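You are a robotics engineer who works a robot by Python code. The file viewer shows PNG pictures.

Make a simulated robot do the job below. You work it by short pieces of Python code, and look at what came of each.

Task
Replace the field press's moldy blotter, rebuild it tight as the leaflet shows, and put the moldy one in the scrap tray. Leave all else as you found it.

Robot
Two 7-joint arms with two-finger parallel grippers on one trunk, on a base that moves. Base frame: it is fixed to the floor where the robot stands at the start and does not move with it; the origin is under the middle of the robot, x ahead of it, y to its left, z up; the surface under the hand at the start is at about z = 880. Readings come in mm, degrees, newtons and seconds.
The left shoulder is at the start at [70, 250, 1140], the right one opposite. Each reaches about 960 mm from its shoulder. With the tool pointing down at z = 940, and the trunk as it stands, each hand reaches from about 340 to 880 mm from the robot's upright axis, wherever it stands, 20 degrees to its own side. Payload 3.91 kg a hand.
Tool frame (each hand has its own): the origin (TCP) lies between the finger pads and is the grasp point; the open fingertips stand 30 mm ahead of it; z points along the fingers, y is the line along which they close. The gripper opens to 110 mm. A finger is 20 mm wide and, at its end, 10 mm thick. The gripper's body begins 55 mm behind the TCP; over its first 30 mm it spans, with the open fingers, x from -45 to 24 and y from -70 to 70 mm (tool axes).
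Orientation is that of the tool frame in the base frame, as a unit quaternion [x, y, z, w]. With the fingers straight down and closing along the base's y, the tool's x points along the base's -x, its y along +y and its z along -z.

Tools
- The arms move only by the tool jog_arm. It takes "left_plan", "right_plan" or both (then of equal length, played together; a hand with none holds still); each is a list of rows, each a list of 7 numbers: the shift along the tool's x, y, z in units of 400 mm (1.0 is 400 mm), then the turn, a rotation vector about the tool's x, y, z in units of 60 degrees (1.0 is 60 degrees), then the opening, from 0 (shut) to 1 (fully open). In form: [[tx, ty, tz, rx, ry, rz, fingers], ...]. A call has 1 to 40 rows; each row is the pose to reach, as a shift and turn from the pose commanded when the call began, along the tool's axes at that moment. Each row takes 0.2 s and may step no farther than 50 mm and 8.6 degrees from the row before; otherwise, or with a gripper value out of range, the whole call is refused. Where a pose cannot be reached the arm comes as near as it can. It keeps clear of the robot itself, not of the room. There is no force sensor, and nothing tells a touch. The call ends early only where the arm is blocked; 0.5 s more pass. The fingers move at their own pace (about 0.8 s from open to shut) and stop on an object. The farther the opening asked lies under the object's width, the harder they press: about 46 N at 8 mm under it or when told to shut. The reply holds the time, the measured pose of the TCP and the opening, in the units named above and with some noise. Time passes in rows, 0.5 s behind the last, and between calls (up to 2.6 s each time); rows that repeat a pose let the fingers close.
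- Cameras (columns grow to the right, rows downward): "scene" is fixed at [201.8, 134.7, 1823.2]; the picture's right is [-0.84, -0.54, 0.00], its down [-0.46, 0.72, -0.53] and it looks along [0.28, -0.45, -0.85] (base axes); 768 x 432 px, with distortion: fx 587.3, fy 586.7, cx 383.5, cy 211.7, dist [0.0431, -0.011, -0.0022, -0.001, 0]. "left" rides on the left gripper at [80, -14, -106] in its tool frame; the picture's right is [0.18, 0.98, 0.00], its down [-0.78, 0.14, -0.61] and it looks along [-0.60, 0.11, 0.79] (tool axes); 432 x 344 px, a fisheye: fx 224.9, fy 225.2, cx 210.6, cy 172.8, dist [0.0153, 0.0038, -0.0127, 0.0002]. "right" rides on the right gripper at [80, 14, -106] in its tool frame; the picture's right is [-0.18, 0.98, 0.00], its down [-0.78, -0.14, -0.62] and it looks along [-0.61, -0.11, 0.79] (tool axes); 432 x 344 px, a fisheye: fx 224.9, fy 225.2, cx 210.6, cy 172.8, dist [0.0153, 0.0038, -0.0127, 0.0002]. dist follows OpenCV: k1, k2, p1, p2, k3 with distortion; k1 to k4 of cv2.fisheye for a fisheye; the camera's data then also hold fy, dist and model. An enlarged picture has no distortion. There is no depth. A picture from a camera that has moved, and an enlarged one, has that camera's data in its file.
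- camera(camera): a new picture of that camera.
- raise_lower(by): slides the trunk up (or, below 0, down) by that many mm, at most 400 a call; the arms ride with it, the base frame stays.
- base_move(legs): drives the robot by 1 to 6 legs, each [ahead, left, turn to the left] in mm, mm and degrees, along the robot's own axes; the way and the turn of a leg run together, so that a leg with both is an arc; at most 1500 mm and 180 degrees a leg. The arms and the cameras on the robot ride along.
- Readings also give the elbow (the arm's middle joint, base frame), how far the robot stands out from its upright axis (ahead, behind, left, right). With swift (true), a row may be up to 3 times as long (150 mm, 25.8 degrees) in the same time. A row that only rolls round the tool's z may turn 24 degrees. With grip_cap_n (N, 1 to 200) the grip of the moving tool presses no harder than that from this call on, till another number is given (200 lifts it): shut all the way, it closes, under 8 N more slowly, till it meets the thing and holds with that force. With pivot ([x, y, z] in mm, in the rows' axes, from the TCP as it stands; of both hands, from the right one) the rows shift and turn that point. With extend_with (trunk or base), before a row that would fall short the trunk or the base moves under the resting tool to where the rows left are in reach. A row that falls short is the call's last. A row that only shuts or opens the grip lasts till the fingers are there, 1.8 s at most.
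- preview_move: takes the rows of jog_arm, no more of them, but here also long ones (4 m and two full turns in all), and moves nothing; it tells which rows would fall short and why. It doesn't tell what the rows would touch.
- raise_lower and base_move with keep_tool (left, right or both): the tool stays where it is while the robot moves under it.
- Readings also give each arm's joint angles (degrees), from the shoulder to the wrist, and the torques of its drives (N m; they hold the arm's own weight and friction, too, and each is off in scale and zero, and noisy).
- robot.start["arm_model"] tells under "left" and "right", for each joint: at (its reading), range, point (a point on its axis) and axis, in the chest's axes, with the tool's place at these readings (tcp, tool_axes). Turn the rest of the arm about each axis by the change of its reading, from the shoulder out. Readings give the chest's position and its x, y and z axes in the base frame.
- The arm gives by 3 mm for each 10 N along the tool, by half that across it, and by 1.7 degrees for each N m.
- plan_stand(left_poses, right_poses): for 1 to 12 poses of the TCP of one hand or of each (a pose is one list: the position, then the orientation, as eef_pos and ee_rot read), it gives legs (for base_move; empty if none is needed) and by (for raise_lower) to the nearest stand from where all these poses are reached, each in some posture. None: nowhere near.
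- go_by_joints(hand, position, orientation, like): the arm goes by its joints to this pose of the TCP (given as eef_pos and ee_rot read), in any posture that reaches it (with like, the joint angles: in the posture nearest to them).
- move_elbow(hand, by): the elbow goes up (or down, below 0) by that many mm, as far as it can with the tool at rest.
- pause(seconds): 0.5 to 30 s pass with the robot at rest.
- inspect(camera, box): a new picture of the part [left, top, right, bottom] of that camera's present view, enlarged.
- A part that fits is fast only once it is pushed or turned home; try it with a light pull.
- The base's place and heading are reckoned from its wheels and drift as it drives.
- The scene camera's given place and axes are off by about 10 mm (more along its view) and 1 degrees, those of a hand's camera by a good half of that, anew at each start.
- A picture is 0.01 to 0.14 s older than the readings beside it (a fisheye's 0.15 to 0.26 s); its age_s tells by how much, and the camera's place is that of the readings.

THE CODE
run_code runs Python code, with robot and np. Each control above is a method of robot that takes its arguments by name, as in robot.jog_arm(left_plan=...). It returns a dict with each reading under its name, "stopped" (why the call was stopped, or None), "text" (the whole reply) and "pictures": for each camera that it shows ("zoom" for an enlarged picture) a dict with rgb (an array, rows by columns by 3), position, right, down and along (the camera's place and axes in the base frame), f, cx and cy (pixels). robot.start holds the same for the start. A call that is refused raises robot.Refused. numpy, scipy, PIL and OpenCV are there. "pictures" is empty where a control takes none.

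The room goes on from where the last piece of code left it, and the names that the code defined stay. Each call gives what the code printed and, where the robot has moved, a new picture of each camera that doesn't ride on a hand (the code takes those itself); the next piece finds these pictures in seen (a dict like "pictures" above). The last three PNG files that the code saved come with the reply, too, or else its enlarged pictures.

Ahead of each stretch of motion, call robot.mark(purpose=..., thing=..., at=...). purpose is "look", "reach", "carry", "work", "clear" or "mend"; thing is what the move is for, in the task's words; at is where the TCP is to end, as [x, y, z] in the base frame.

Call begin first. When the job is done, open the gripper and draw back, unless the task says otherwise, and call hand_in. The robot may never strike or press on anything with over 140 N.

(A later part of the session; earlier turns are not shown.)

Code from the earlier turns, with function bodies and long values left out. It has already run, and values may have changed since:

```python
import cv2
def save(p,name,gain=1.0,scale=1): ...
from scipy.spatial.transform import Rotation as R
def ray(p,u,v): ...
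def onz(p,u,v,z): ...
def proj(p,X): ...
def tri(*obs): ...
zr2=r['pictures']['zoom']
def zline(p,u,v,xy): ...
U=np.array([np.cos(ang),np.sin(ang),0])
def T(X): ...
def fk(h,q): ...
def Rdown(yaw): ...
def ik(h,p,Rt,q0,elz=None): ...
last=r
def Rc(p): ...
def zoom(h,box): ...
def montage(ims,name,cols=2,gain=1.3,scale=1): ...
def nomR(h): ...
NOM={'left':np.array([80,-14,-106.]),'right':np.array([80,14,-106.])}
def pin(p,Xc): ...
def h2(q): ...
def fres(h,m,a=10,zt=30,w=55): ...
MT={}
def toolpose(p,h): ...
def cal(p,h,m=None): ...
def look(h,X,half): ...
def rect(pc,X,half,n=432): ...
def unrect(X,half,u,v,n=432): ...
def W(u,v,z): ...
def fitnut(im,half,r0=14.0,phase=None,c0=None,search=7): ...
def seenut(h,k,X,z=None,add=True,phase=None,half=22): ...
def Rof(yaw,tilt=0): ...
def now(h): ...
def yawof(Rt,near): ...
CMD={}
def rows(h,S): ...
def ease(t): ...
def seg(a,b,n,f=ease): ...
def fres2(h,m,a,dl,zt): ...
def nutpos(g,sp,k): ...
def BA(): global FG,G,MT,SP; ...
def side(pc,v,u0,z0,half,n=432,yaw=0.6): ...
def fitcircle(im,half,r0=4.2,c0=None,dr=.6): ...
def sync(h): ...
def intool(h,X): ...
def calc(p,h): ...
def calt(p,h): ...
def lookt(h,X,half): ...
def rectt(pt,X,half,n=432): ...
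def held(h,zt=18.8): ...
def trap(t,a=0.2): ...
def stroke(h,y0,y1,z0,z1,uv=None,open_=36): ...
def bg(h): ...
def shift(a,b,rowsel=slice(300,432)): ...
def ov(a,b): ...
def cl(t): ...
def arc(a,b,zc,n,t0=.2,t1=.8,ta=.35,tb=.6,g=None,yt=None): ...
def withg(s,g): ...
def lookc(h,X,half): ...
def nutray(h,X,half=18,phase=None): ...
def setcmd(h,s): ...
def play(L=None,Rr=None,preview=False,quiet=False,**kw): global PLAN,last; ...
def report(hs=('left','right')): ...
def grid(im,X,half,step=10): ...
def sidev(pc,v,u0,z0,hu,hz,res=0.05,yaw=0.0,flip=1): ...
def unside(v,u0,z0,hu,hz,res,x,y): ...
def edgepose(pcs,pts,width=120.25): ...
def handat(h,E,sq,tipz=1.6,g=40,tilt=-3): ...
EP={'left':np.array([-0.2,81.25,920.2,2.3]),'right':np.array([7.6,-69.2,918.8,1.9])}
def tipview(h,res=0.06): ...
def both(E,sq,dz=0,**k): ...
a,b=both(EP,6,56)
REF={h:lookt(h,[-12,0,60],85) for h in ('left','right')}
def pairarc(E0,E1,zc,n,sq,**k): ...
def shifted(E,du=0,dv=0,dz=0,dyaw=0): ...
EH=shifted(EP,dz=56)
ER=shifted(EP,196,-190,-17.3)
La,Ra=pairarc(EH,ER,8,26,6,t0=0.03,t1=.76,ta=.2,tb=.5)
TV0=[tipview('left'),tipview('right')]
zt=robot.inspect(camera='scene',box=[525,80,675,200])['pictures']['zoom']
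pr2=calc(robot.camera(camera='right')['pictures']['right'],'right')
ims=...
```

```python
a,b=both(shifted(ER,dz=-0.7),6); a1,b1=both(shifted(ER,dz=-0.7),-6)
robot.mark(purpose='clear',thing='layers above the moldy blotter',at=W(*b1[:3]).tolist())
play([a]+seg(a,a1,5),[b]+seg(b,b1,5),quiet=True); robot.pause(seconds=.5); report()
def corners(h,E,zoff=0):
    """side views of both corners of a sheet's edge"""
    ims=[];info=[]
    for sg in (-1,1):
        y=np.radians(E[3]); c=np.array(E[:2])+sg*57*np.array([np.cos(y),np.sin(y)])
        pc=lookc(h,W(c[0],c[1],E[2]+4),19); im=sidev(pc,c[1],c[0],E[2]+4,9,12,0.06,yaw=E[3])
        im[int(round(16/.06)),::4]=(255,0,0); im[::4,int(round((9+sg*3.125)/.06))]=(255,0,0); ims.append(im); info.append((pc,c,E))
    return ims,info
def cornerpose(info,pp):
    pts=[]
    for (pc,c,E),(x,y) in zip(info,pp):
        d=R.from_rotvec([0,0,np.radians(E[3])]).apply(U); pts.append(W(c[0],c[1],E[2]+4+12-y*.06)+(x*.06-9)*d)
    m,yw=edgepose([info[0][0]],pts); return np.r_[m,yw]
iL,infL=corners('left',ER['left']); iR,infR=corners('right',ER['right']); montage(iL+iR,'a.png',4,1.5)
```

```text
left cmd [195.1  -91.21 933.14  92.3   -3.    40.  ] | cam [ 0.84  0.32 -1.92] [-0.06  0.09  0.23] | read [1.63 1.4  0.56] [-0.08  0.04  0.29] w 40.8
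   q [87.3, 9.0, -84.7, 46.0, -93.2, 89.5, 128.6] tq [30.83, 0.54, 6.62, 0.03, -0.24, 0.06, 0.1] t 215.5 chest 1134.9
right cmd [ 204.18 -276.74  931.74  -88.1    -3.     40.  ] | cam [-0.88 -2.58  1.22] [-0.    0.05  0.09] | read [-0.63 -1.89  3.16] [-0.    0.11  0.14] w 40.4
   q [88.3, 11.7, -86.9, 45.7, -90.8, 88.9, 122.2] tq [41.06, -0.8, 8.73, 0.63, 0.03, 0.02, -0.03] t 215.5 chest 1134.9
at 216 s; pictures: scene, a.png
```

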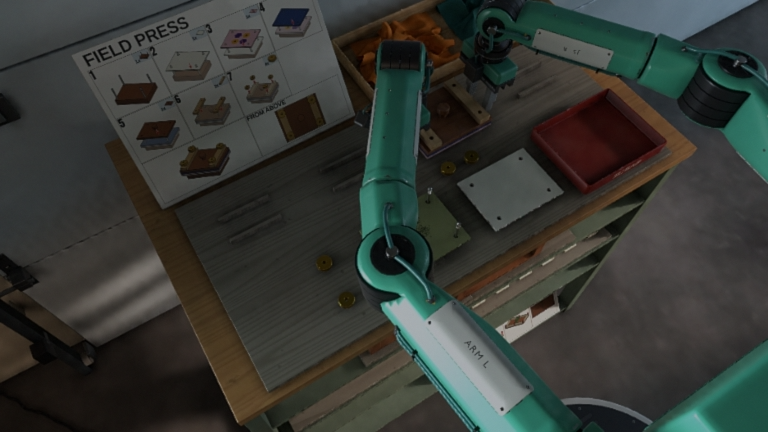

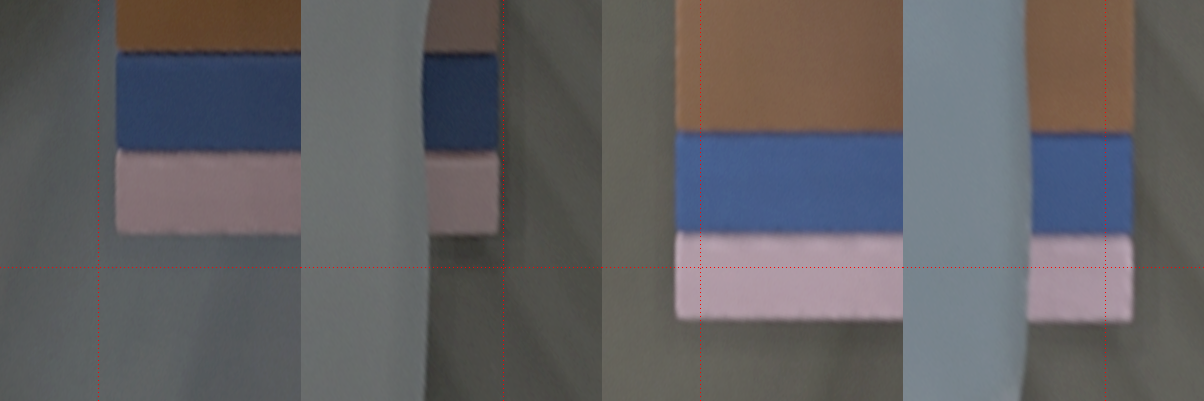

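```python
ER2={'left':cornerpose(infL,[(116.5,234),(498.5-301,235)]),'right':cornerpose(infR,[(675.5-602,321),(1133-903,322)])}
print(ER,ER2)
EG=shifted(EP,dz=-5)
a=handat('left',EG['left'],-5,tipz=1.5); b=handat('right',EG['right'],-5,tipz=1.2)
La=arc(CMD['left']['s'],a,1010,20,t0=.18,t1=.8,ta=.3,tb=.7); Ra=arc(CMD['right']['s'],b,1008,20,t0=.18,t1=.8,ta=.3,tb=.7)
robot.mark(purpose='reach',thing='moldy blotter',at=W(*b[:3]).tolist())
play(La,Ra); robot.pause(seconds=.5)
iL,infL=corners('left',EG['left']); iR,infR=corners('right',EG['right']); montage(iL+iR,'a.png',4,1.5)
montage([robot.camera(camera=h)['pictures'][h] for h in ('left','right')],'b.png',2,1.3,2)
save(robot.inspect(camera='scene',box=[352,175,482,290])['pictures']['zoom'],'c.png',1.6)
```

```text
{'left': array([ 195.8 , -108.75,  902.9 ,    2.3 ]), 'right': array([ 203.6, -259.2,  901.5,    1.9])} {'left': array([ 196.43, -109.86,  903.3 ,    2.32]), 'right': array([ 203.4 , -261.7 ,  901.47,    1.88])}
left cmd [ -0.86  97.79 946.04  92.3   -3.    40.  ] | cam [ 2.44  2.09 -0.4 ] [-0.09 -0.05  0.17] | read [1.48 2.33 0.36] [-0.08  0.04  0.29] w 40.8
   q [84.6, 51.5, -82.4, 102.7, -91.0, 91.5, 142.8] tq [22.01, 1.96, 9.81, -0.52, -0.22, -0.09, 0.08] t 221.2 chest 1135.7
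right cmd [  8.15 -85.74 944.34 -88.1   -3.    40.  ] | cam [-2.75 -0.48  0.76] [0.03 0.16 0.19] | read [-0.75 -1.66  1.46] [-0.    0.11  0.14] w 40.4
   q [88.6, 7.3, -87.7, 81.7, -91.1, 89.0, 162.6] tq [35.11, -0.52, 12.34, 0.81, 0.02, 0.01, 0.0] t 221.2 chest 1135.7
at 222 s; pictures: scene, a.png, b.png, c.png
```

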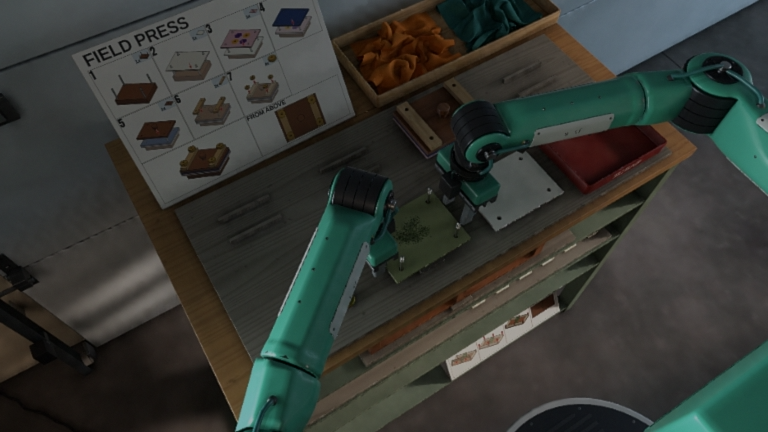

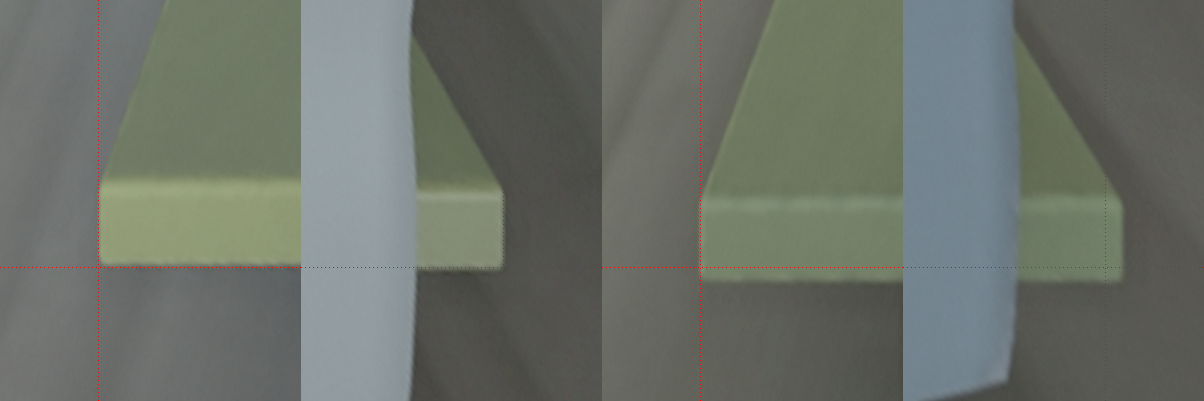

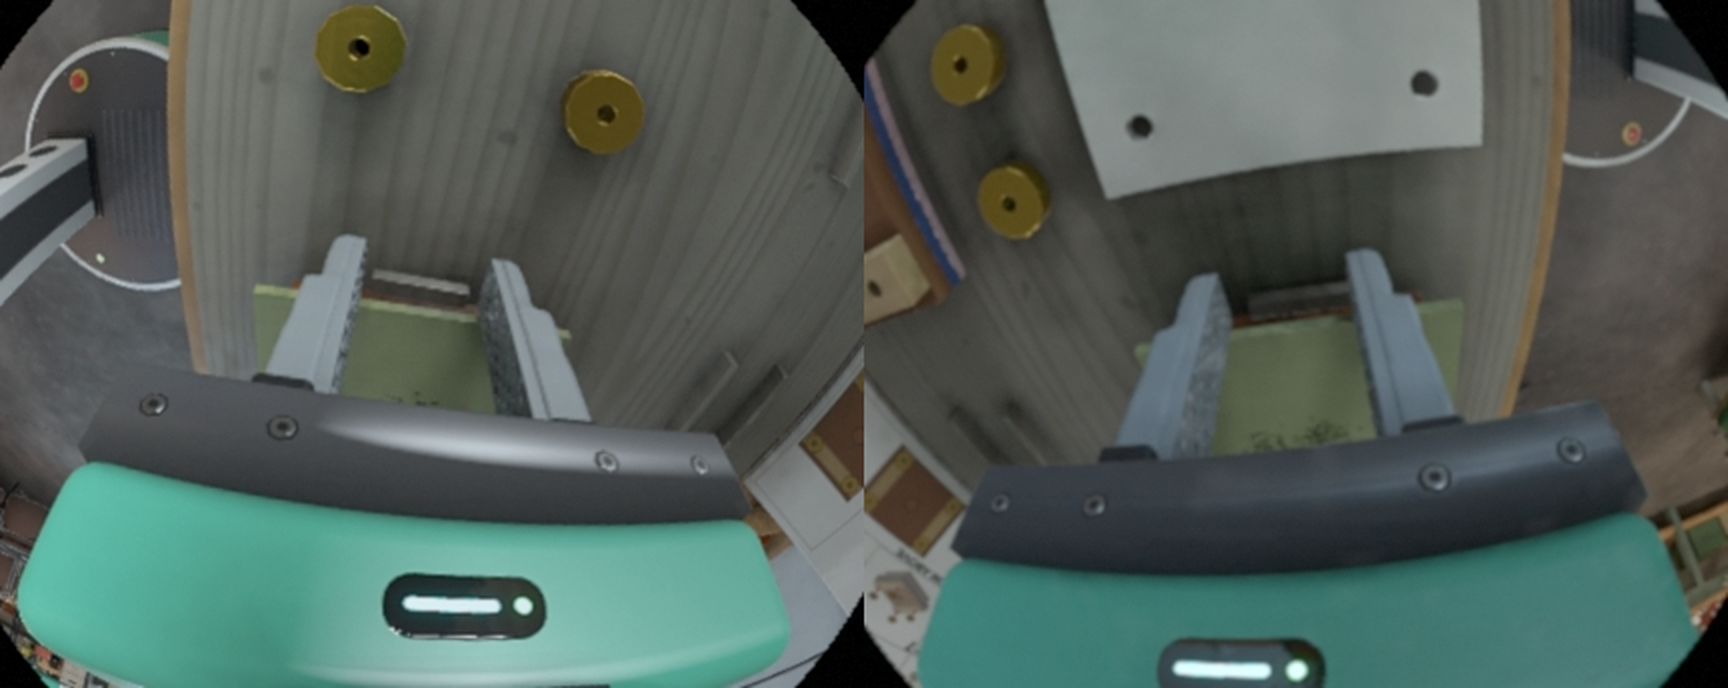

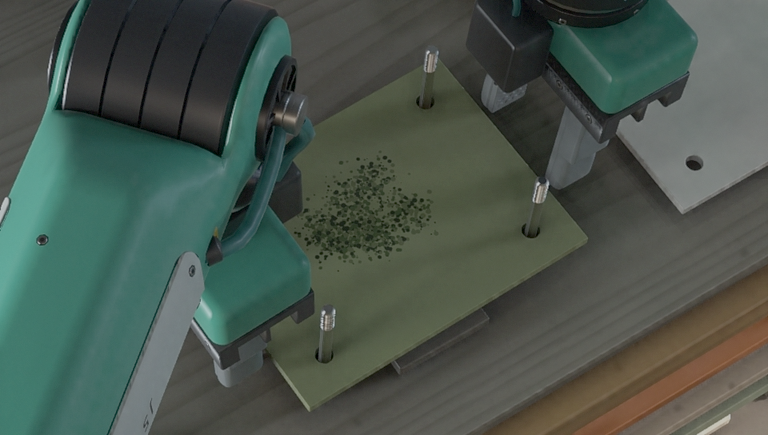

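```python
EG2={'left':cornerpose(infL,[(100,265),(503-301,270)]),'right':cornerpose(infR,[(699.5-602,281),(1123-903,281)])}
print(EG,EG2)
a,b=both(EG2,5.5,tipz=1.3); a2,b2=both(EG2,5.5,62,tipz=1.3)
robot.mark(purpose='carry',thing='moldy blotter',at=W(*b2[:3]).tolist())
play(seg(CMD['left']['s'],a,6)+[a]+seg(a,a2,12),seg(CMD['right']['s'],b,6)+[b]+seg(b,b2,12)); robot.pause(seconds=.5)
montage([tipview('left'),tipview('right')],'a.png',1,1.3,1.0)
REF2={h:lookt(h,[-12,0,60],85) for h in ('left','right')}
montage([REF2[h] for h in ('left','right')],'b.png',2,1.3,1.8)
```

```text
{'left': array([ -0.2 ,  81.25, 915.2 ,   2.3 ]), 'right': array([  7.6, -69.2, 913.8,   1.9])} {'left': array([ -0.18,  81.12, 914.97,   2.4 ]), 'right': array([  8.02, -70.07, 914.08,   1.9 ])}
left cmd [  -0.44   87.17 1007.61   92.4    -3.     40.  ] | cam [ 2.84  5.92 -1.02] [-0.02  0.99  0.05] | read [ 0.74  7.41 -0.81] [0.11 1.   0.29] w 40.8
   q [89.4, 49.8, -79.7, 102.0, -87.4, 98.0, 144.5] tq [21.93, -7.36, 10.86, 2.21, 1.92, -2.64, 0.07] t 225.8 chest 1135.7
right cmd [   8.22  -76.12 1006.72  -88.1    -3.     40.  ] | cam [-0.42 -7.06  1.73] [-0.    1.07  0.13] | read [ 0.02 -7.6   2.78] [-0.04  1.19 -0.12] w 40.6
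   q [93.4, 5.9, -84.8, 79.5, -87.3, 94.1, 162.2] tq [35.75, -6.01, 15.69, 1.19, 0.86, -2.46, 0.19] t 225.8 chest 1135.7
at 226 s; pictures: scene, a.png, b.png
```

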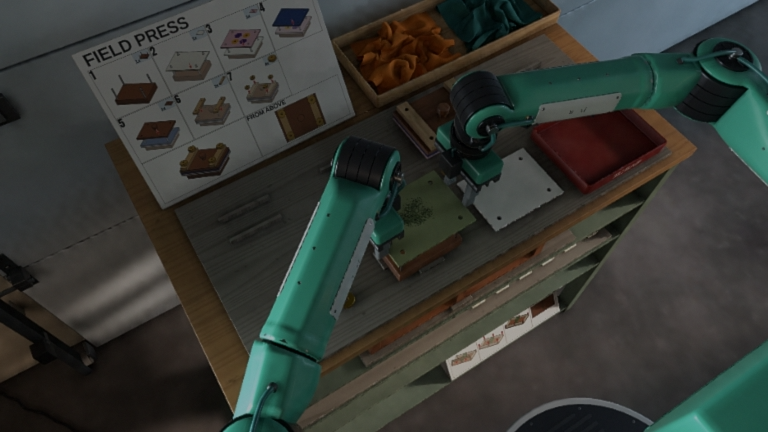

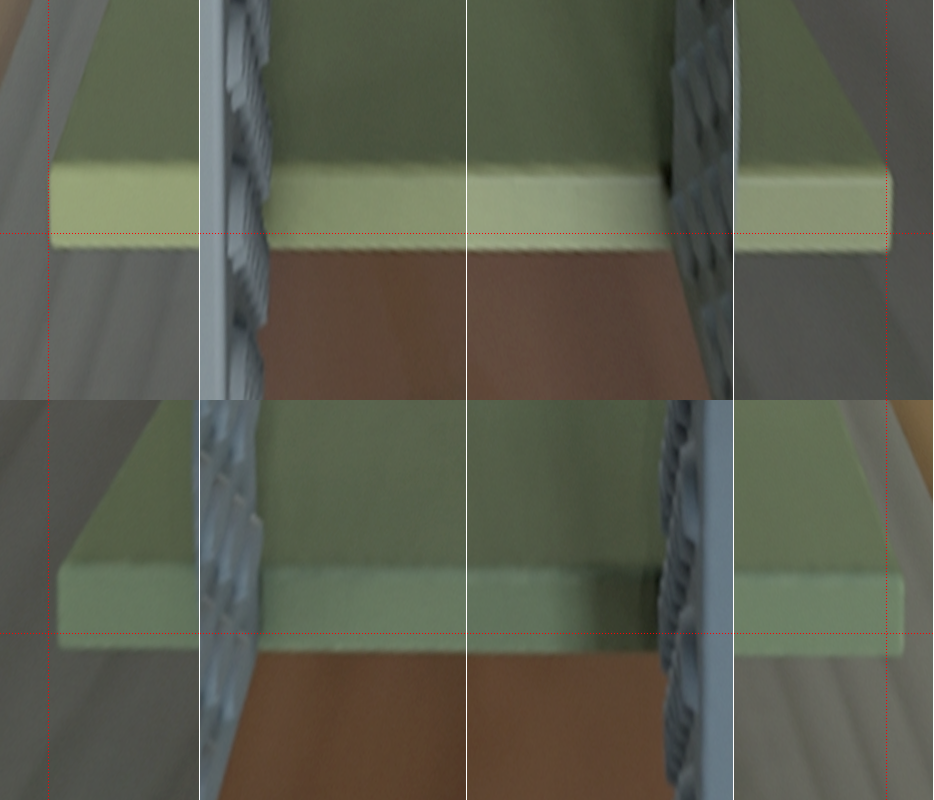

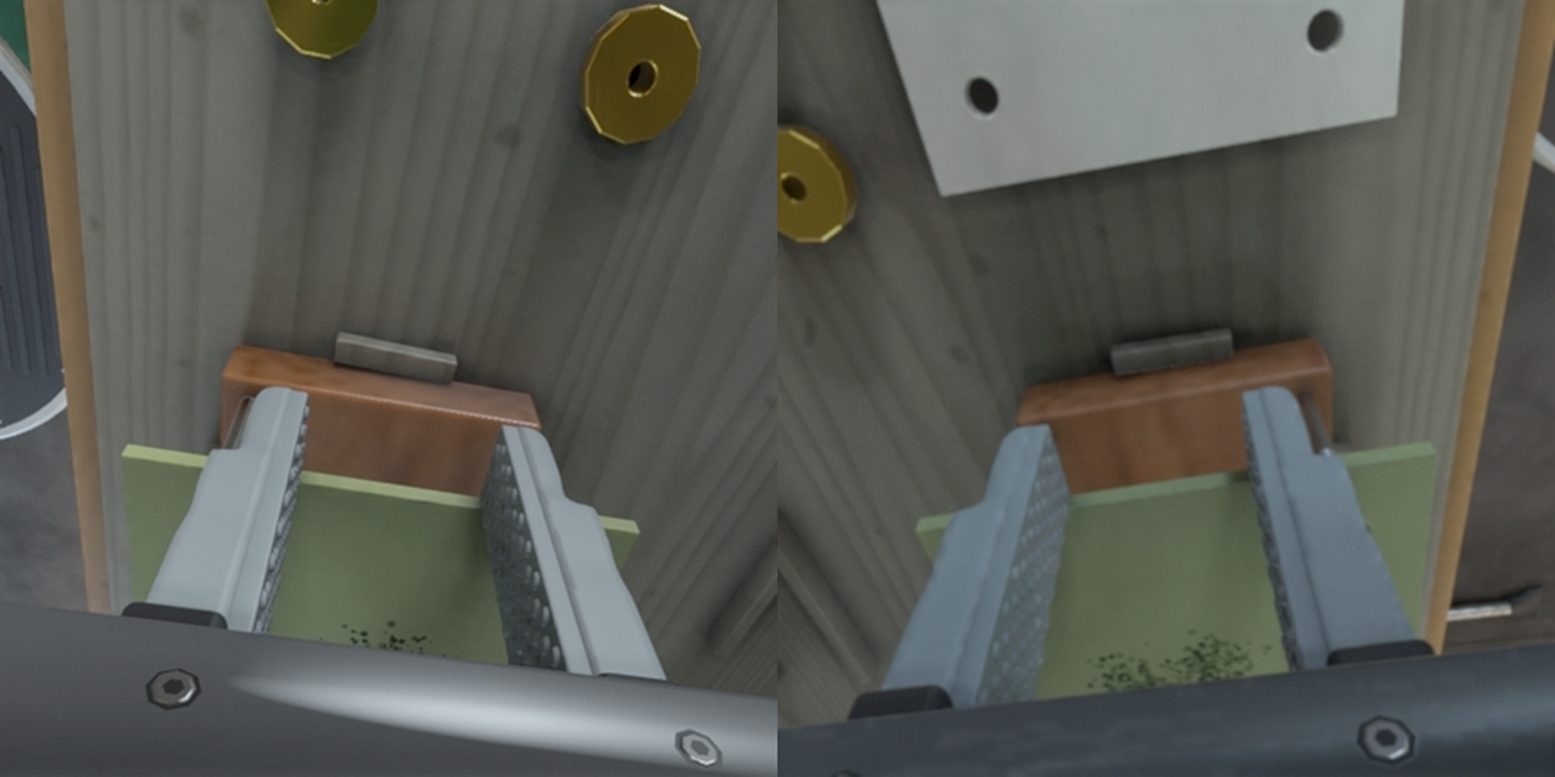

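```python
E0=shifted(EG2,dz=62); ET=shifted(EG2,-4.5,-416,24,-1.8)
La,Ra=pairarc(E0,ET,4,26,5.5,t0=0.0,t1=.92,ta=.2,tb=.48,tipz=1.3)
robot.mark(purpose='carry',thing='moldy blotter',at=W(*Ra[-1][:3]).tolist())
play(La,Ra); robot.pause(seconds=.5)
PT={h:calc(robot.camera(camera=h)['pictures'][h],h) for h in ('left','right')}
montage([PT[h] for h in ('left','right')],'b.png',2,1.3,2)
ims=[]
for h,v in (('left',-318),('right',-505)):
    X=W(0,v,922); ims.append(grid(rect(lookc(h,X,95),X,90,720),X,90,20))
montage(ims,'a.png',2,1.6)
```

```text
left cmd [  -2.29 -328.76  969.61   90.6    -3.     40.  ] | cam [ 1.27  5.46 -2.68] [ 0.04  1.22 -0.04] | read [ 0.7   5.09 -0.81] [ 0.07  1.   -0.02] w 40.9
   q [89.8, -3.5, -85.8, 72.0, -91.2, 92.0, 165.8] tq [26.6, -6.44, 11.58, 0.14, 0.41, -3.14, 0.22] t 231.7 chest 1136.7
right cmd [   1.07 -492.16  968.72  -89.9    -3.     40.  ] | cam [-0.84 -7.19  1.32] [ 0.21  0.91 -0.03] | read [-1.27 -8.53  2.18] [ 0.22  0.96 -0.11] w 40.6
   q [86.1, 57.5, -80.8, 101.5, -89.8, 94.6, 133.8] tq [27.03, -5.52, 13.58, 4.16, 2.06, -1.63, 0.17] t 231.7 chest 1136.7
at 232 s; pictures: scene, b.png, a.png
```

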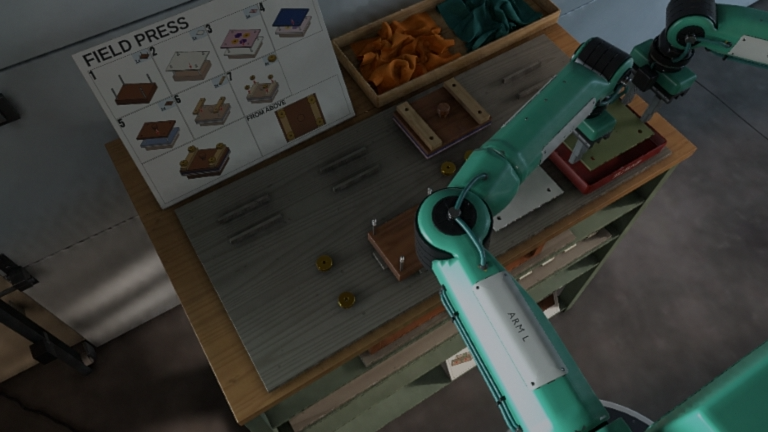

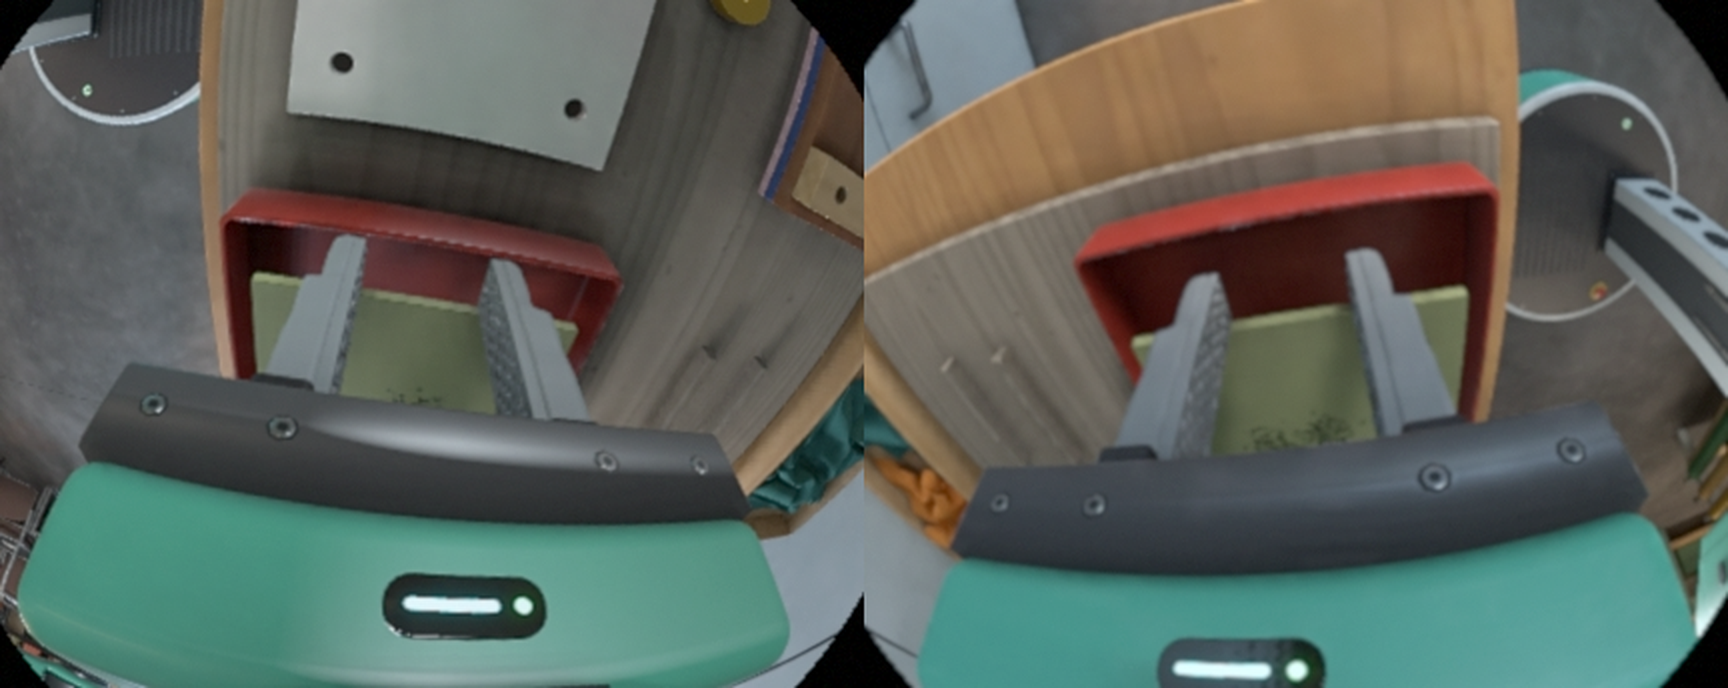

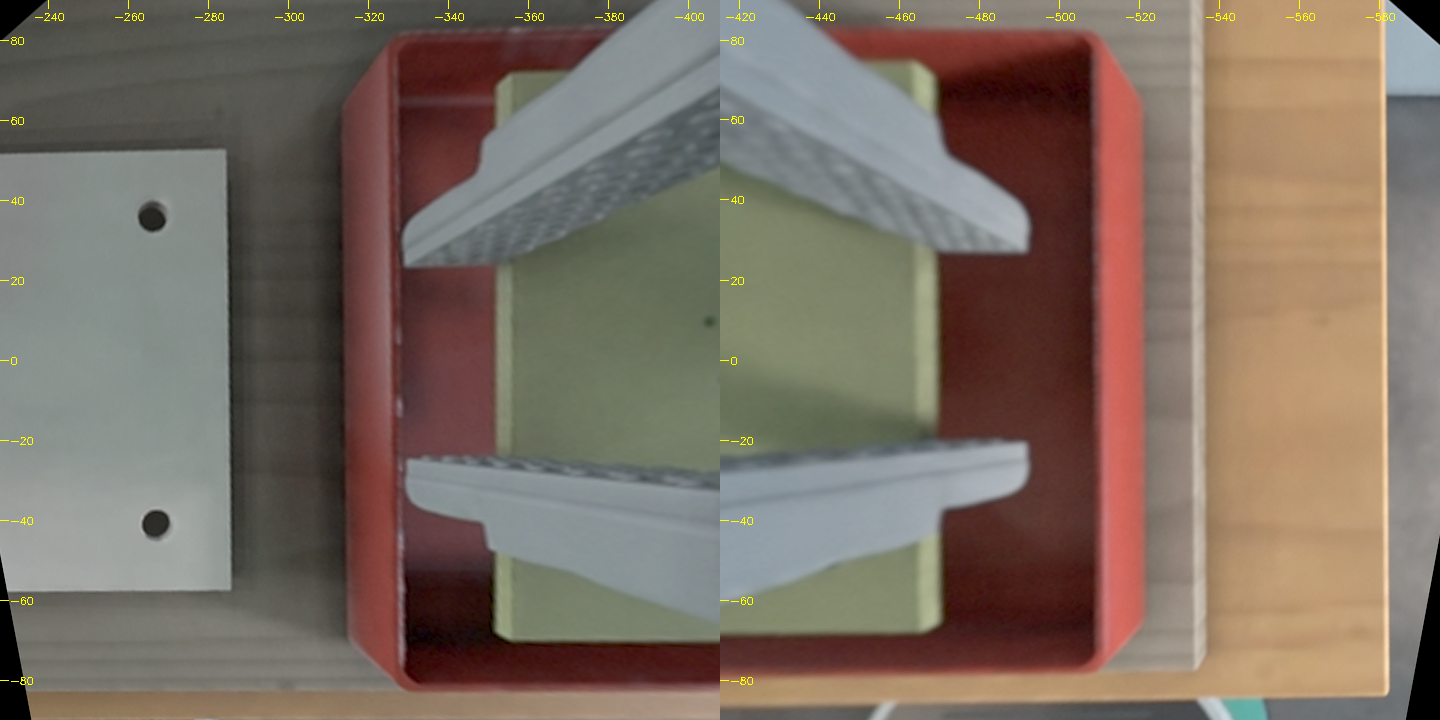

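```python
sl=CMD['left']['s'].copy(); sr=CMD['right']['s'].copy()
l1=sl.copy(); l1[2]-=ET['left'][2]-926.5; l1[1]-=2.0
r1=sr.copy(); r1[2]-=ET['right'][2]-896.5
n=9; La=[];Ra=[]
for i in range(1,n+1):
    t=i/n; l=sl+(l1-sl)*ease(cl(t/0.6)); r=sr+(r1-sr)*ease(t)
    dzz=(l[2]-sl[2])-(r[2]-sr[2]); l[1]=sl[1]-0.8*dzz**2/(2*156); La.append(l);Ra.append(r)
robot.mark(purpose='carry',thing='moldy blotter',at=W(*r1[:3]).tolist())
l2=La[-1].copy(); l2[1]+=11; r2=r1.copy(); r2[1]-=7
play(La+[La[-1]]+seg(La[-1],l2,5),Ra+[r1]+seg(r1,r2,5)); robot.pause(seconds=.5)
montage([robot.camera(camera=h)['pictures'][h] for h in ('left','right')],'b.png',2,1.4,2)
```

```text
left cmd [  -2.29 -319.94  957.14   90.6    -3.     40.  ] | cam [-0.03  0.36  0.15] [-0.16 -0.01 -0.07] | read [-0.27  3.63 -0.24] [-0.13  0.04  0.08] w 40.8
   q [88.8, -2.1, -86.1, 73.8, -91.9, 90.4, 166.3] tq [26.18, -0.09, 8.96, -0.98, -0.26, 0.01, 0.16] t 236.4 chest 1135.1
right cmd [   1.07 -499.16  927.14  -89.9    -3.     40.  ] | cam [-1.55 -1.74  1.76] [0.17 0.05 0.02] | read [-1.42 -2.15  0.86] [ 0.01  0.01 -0.01] w 40.3
   q [83.8, 58.2, -83.7, 101.4, -91.1, 89.5, 132.9] tq [26.95, 0.35, 12.35, 0.29, -0.04, -0.1, 0.0] t 236.4 chest 1135.1
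at 237 s; pictures: scene, b.png
```

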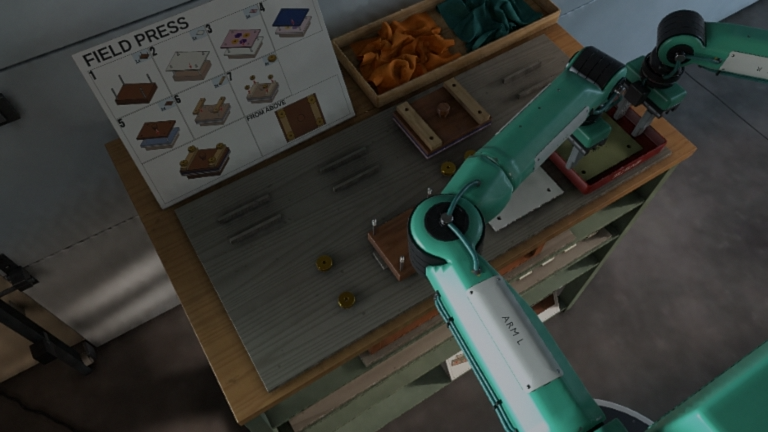

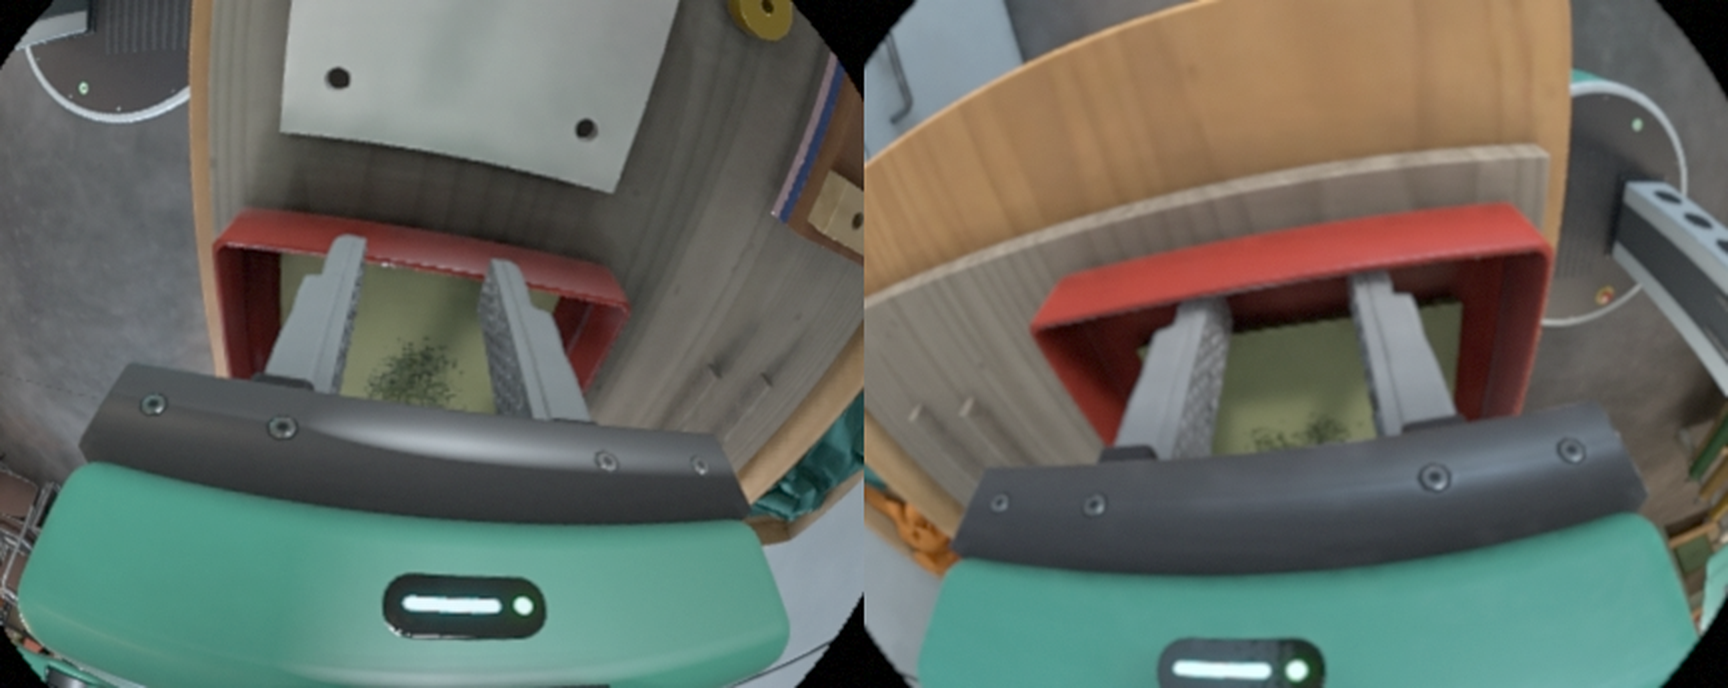

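```python
EF={'left':np.array([-2.5,-130,903.2,0.6]),'right':np.array([1.6,-280.3,901.5,0.3])}
a=handat('left',EF['left'],-6,tipz=1.3,g=88); b=handat('right',EF['right'],-4.5,tipz=1.3,g=88)
La=arc(CMD['left']['s'],a,972,18,t0=.22,t1=.8,ta=.3,tb=.62); Ra=arc(CMD['right']['s'],b,970,18,t0=.24,t1=.76,ta=.28,tb=.7)
robot.mark(purpose='reach',thing='fresh blotter',at=W(*b[:3]).tolist())
play(La,Ra); robot.pause(seconds=.5)
montage([robot.camera(camera=h)['pictures'][h] for h in ('left','right')],'b.png',2,1.3,2)
def holeviews(h,E,zo=5,half=8):
    sgh=1 if h=='left' else -1; y=np.radians(E[3]); d=np.array([np.cos(y),np.sin(y)]); n=sgh*np.array([-np.sin(y),np.cos(y)]); ims=[];inf=[]
    for sg in (-1,1):
        c=np.array(E[:2])+sg*42.125*d-20*n; X=W(c[0],c[1],E[2]+zo); pc=lookc(h,X,half*1.5); im=rect(pc,X,half)
        for q in np.linspace(0,2*np.pi,24,endpoint=False): cv2.circle(im,(int(216+4.3*216/half*np.cos(q)),int(216+4.3*216/half*np.sin(q))),1,(255,0,0),-1)
        ims.append(im); inf.append((pc,X,half))
    return ims,inf
iL,infL=holeviews('left',EF['left']); iR,infR=holeviews('right',EF['right']); montage(iL+iR,'a.png',4,1.0)
```

```text
left cmd [  -2.68 -112.45  933.84   90.6    -3.     88.  ] | cam [ 1.2   1.48 -1.04] [ 0.16  0.   -0.05] | read [-0.25  4.44  1.36] [0.13 0.07 0.23] w 87.9
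   q [86.0, 26.4, -86.1, 96.9, -92.5, 89.6, 160.6] tq [24.91, 0.83, 9.41, -0.53, -0.34, -0.02, 0.06] t 241.0 chest 1136.4
right cmd [   1.68 -296.35  932.14  -89.7    -3.     88.  ] | cam [-1.1  -0.07  1.52] [0.19 0.21 0.22] | read [-0.59 -1.33  2.96] [0.31 0.2  0.18] w 87.9
   q [85.6, 35.3, -85.6, 100.4, -92.4, 89.7, 154.9] tq [32.73, -0.28, 12.78, 0.75, 0.01, 0.02, 0.0] t 241.0 chest 1136.4
at 242 s; pictures: scene, b.png, a.png
```

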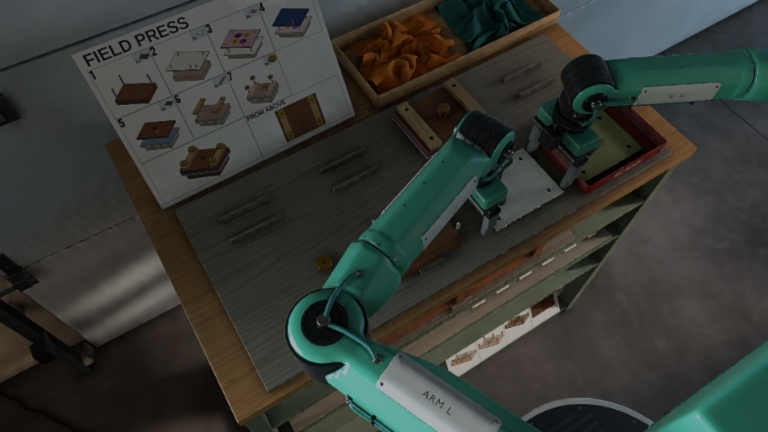

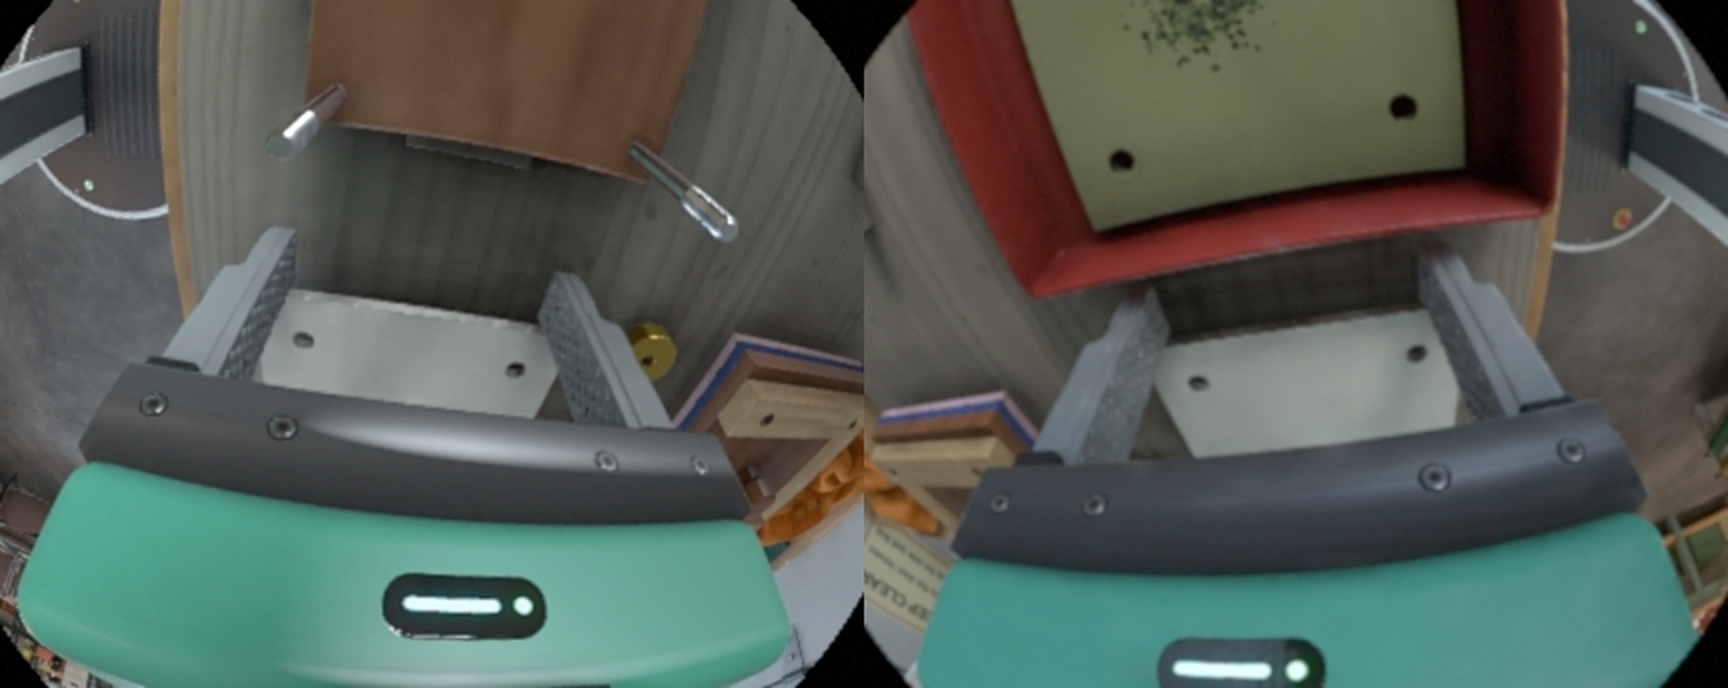

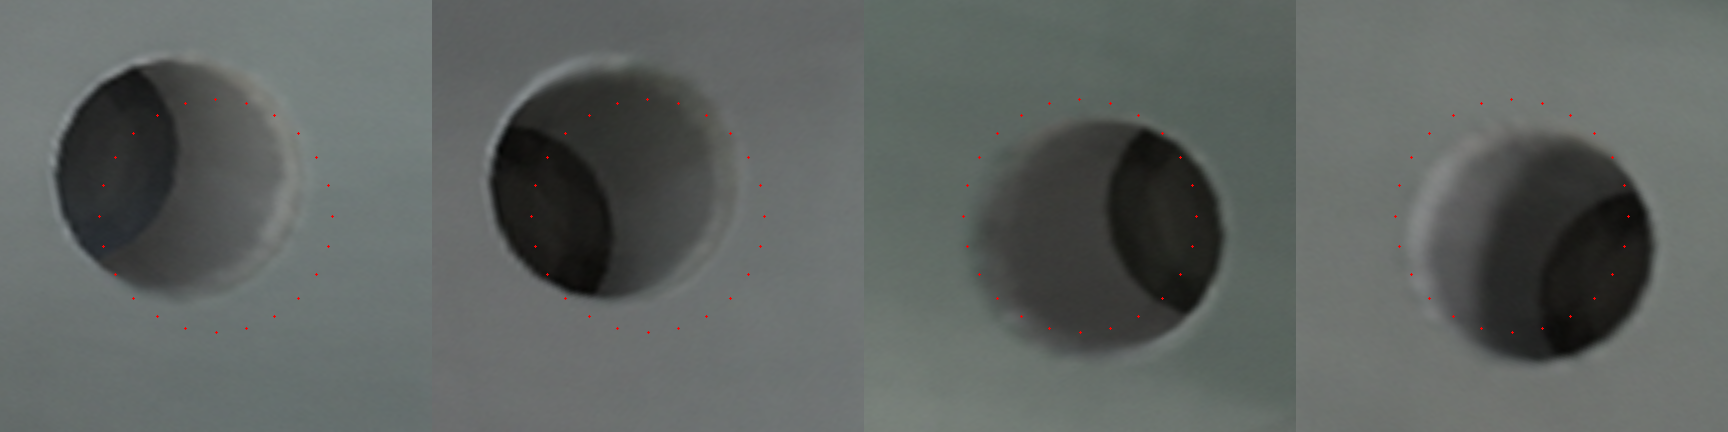

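```python
def holepose(h,inf,pp,zo=5):
    m,yw=edgepose([inf[0][0]],[unrect(X,half,*p) for (pc,X,half),p in zip(inf,pp)],84.25)
    sgh=1 if h=='left' else -1; y=np.radians(yw); n=sgh*np.array([-np.sin(y),np.cos(y)])
    return np.r_[m[:2]+20*n,m[2]-zo,yw]
EF2={'left':holepose('left',infL,[(175,179),(177,180)]),'right':holepose('right',infR,[(242,238),(241,245)])}
print(EF2)
a,b=both(EF2,5.5,tipz=1.5,g=88)
robot.mark(purpose='reach',thing='fresh blotter',at=W(*b[:3]).tolist())
play(seg(CMD['left']['s'],a,7),seg(CMD['right']['s'],b,7)); robot.pause(seconds=.5)
def tipview2(h,res=0.06):
    th=np.radians(CMD[h]['s'][4]); dn=np.array([-np.sin(th),0,np.cos(th)]); ims=[]; w=CMD[h]['s'][5]/2
    for y0,hy in ((-w+4,8),(w-4,8)):
        X=np.array([-10,y0,29.9]); pt=lookt(h,X-2*dn,16)
        gy=np.arange(-hy,hy,res); gz=np.arange(-9,6,res)
        Gd=X[None,None]+gz[:,None,None]*dn+gy[None,:,None]*np.array([0,1.,0])
        uv=proj(pt,Gd.reshape(-1,3)).reshape(len(gz),len(gy),2).astype(np.float32)
        im=cv2.remap(np.ascontiguousarray(pt['rgb']),uv[...,0],uv[...,1],cv2.INTER_CUBIC)
        im[int(round(9/res)),::3]=(255,0,0); im[:,-1]=255; ims.append(im)
    return np.concatenate(ims,1)
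montage([tipview2('left'),tipview2('right')],'a.png',2,1.3,1.3)
```

```text
{'left': array([  -1.14, -128.59,  903.14,    0.55]), 'right': array([   0.69, -280.91,  901.13,    0.33])}
left cmd [  -1.2  -122.54  933.98   90.55   -3.     88.  ] | cam [ 1.91  6.97 -2.31] [0.21 0.61 0.11] | read [1.05 6.79 0.22] [0.2  0.8  0.34] w 88.2
   q [86.1, 25.2, -86.4, 95.8, -92.6, 90.1, 160.6] tq [25.46, -6.94, 11.55, 0.99, 0.68, -2.93, 0.32] t 243.1 chest 1136.5
right cmd [   0.72 -286.96  931.96  -89.67   -3.     88.  ] | cam [-0.37 -4.35  1.59] [0.21 0.97 0.38] | read [-0.11 -6.32  1.84] [0.33 1.02 0.21] w 87.8
   q [85.7, 34.4, -85.9, 100.2, -92.7, 90.3, 155.6] tq [32.19, -6.61, 14.61, 3.05, 1.1, -2.17, 0.13] t 243.1 chest 1136.5
at 244 s; pictures: scene, a.png
```

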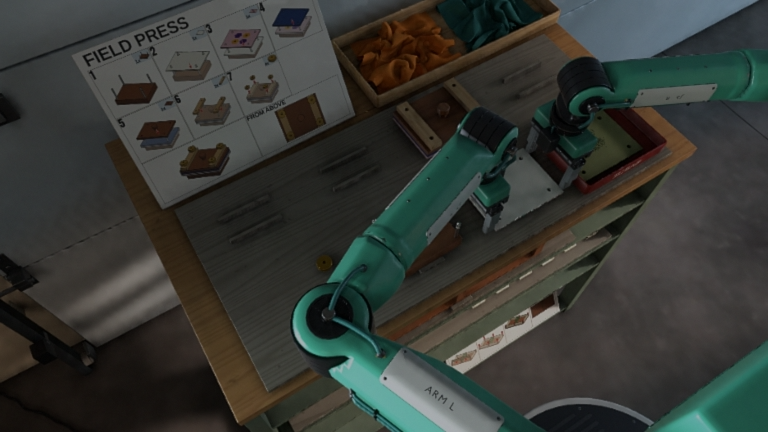

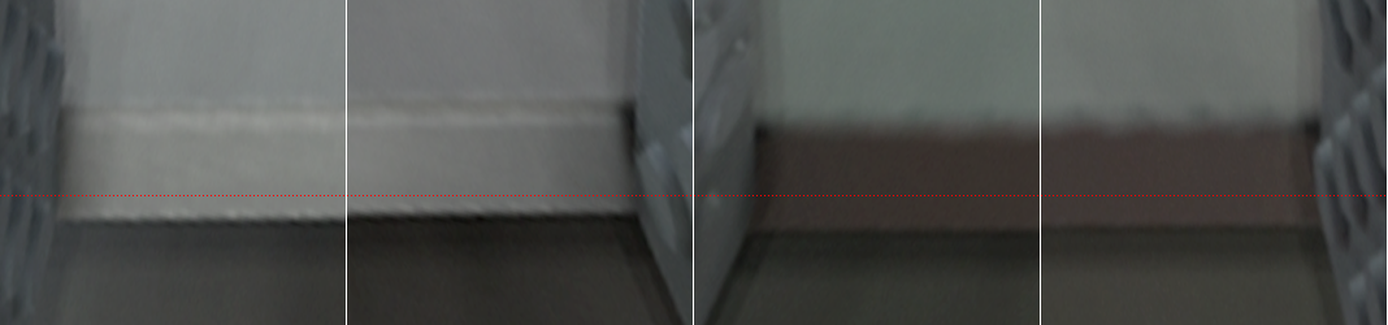

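```python
EH=shifted(EG2,dz=56)
La,Ra=pairarc(EF2,EH,78,24,5.5,t0=0.22,t1=.9,ta=.36,tb=.75,tipz=1.5,g=88)
robot.mark(purpose='carry',thing='fresh blotter',at=W(*Ra[-1][:3]).tolist())
play(La,Ra); robot.pause(seconds=.5)
REF3={h:lookt(h,[-20,0,55],75) for h in ('left','right')}
montage([REF3[h] for h in ('left','right')],'b.png',2,1.4,2)
```

```text
left cmd [  -0.44   87.17 1001.81   92.4    -3.     88.  ] | cam [ 2.32  8.91 -0.95] [-0.16  1.16 -0.19] | read [ 1.32  8.56 -0.11] [-0.03  1.19 -0.03] w 88.2
   q [89.3, 50.1, -80.5, 102.1, -87.9, 97.3, 144.5] tq [22.22, -7.77, 10.52, 2.65, 2.14, -2.55, 0.15] t 248.7 chest 1136.9
right cmd [   8.22  -76.12 1000.92  -88.1    -3.     88.  ] | cam [-0.11 -3.86  1.5 ] [-0.01  1.16 -0.29] | read [ 0.92 -4.77  1.78] [ 0.11  1.16 -0.53] w 87.6
   q [92.0, 5.5, -83.9, 79.3, -88.9, 94.6, 161.7] tq [35.49, -6.62, 15.54, 0.7, 0.57, -2.58, 0.29] t 248.7 chest 1136.9
at 249 s; pictures: scene, b.png
```

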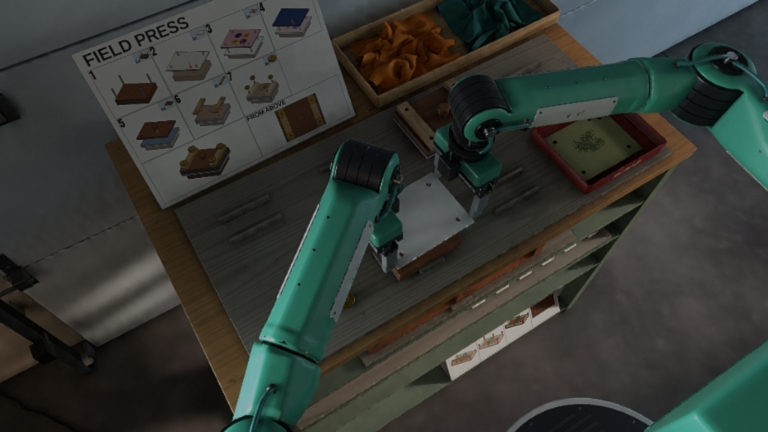

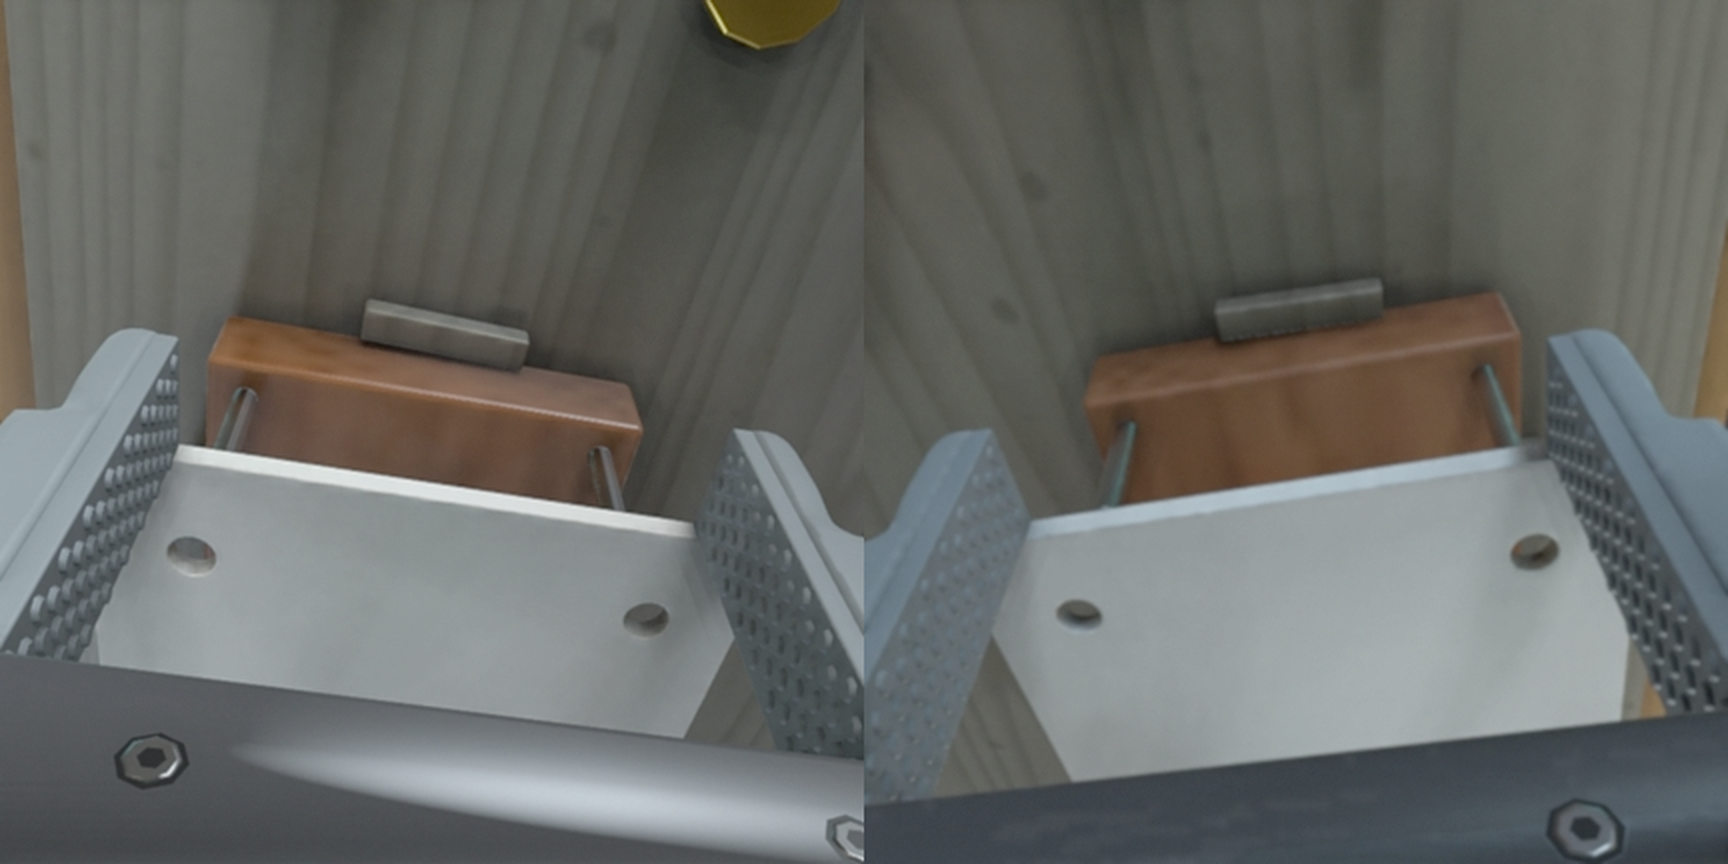

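```python
_calc0=calc
def calc(p,h):
    """camera placed at the commanded position but with the measured orientation"""
    m=MT[h]; P=W(*CMD[h]['s'][:3]); _,R1=toolpose(p,h); R2=R.from_quat(last[h+'_ee_rot']).as_matrix()
    Rt=R.from_matrix(np.stack([R1,R2])).mean().as_matrix(); Rm=Rt@nomR(h)@R.from_rotvec(np.radians(m[3:])).as_matrix()
    q=dict(p); q['position']=P+Rt@(NOM[h]+m[:3]); q['right'],q['down'],q['along']=Rm.T; return q
def inhand(h,sq,tipz,ref=None):
    """edge pose of the held sheet as the commanded hand pose implies it"""
    s=CMD[h]['s']; sg=1 if h=='left' else -1; y=np.radians(s[3]-90*sg); n=sg*np.array([-np.sin(y),np.cos(y)])
    return np.r_[s[:2]-n*11.0,s[2]-29.5-tipz,s[3]-90*sg]
EI={h:inhand(h,5.5,1.2) for h in ('left','right')}
HV={};PV={};ims=[];ims2=[]
for h in EI:
    i,HV[h]=holeviews(h,EI[h]); ims+=i
    i,PV[h]=holeviews(h,EI[h]-np.array([0,0,56,0]),zo=0); ims2+=i
montage(ims+ims2,'a.png',4,1.3); print(EI)
```

```text
{'left': array([  0.02,  76.18, 971.11,   2.4 ]), 'right': array([  7.85, -65.12, 970.22,   1.9 ])}
at 249 s; pictures: a.png
```

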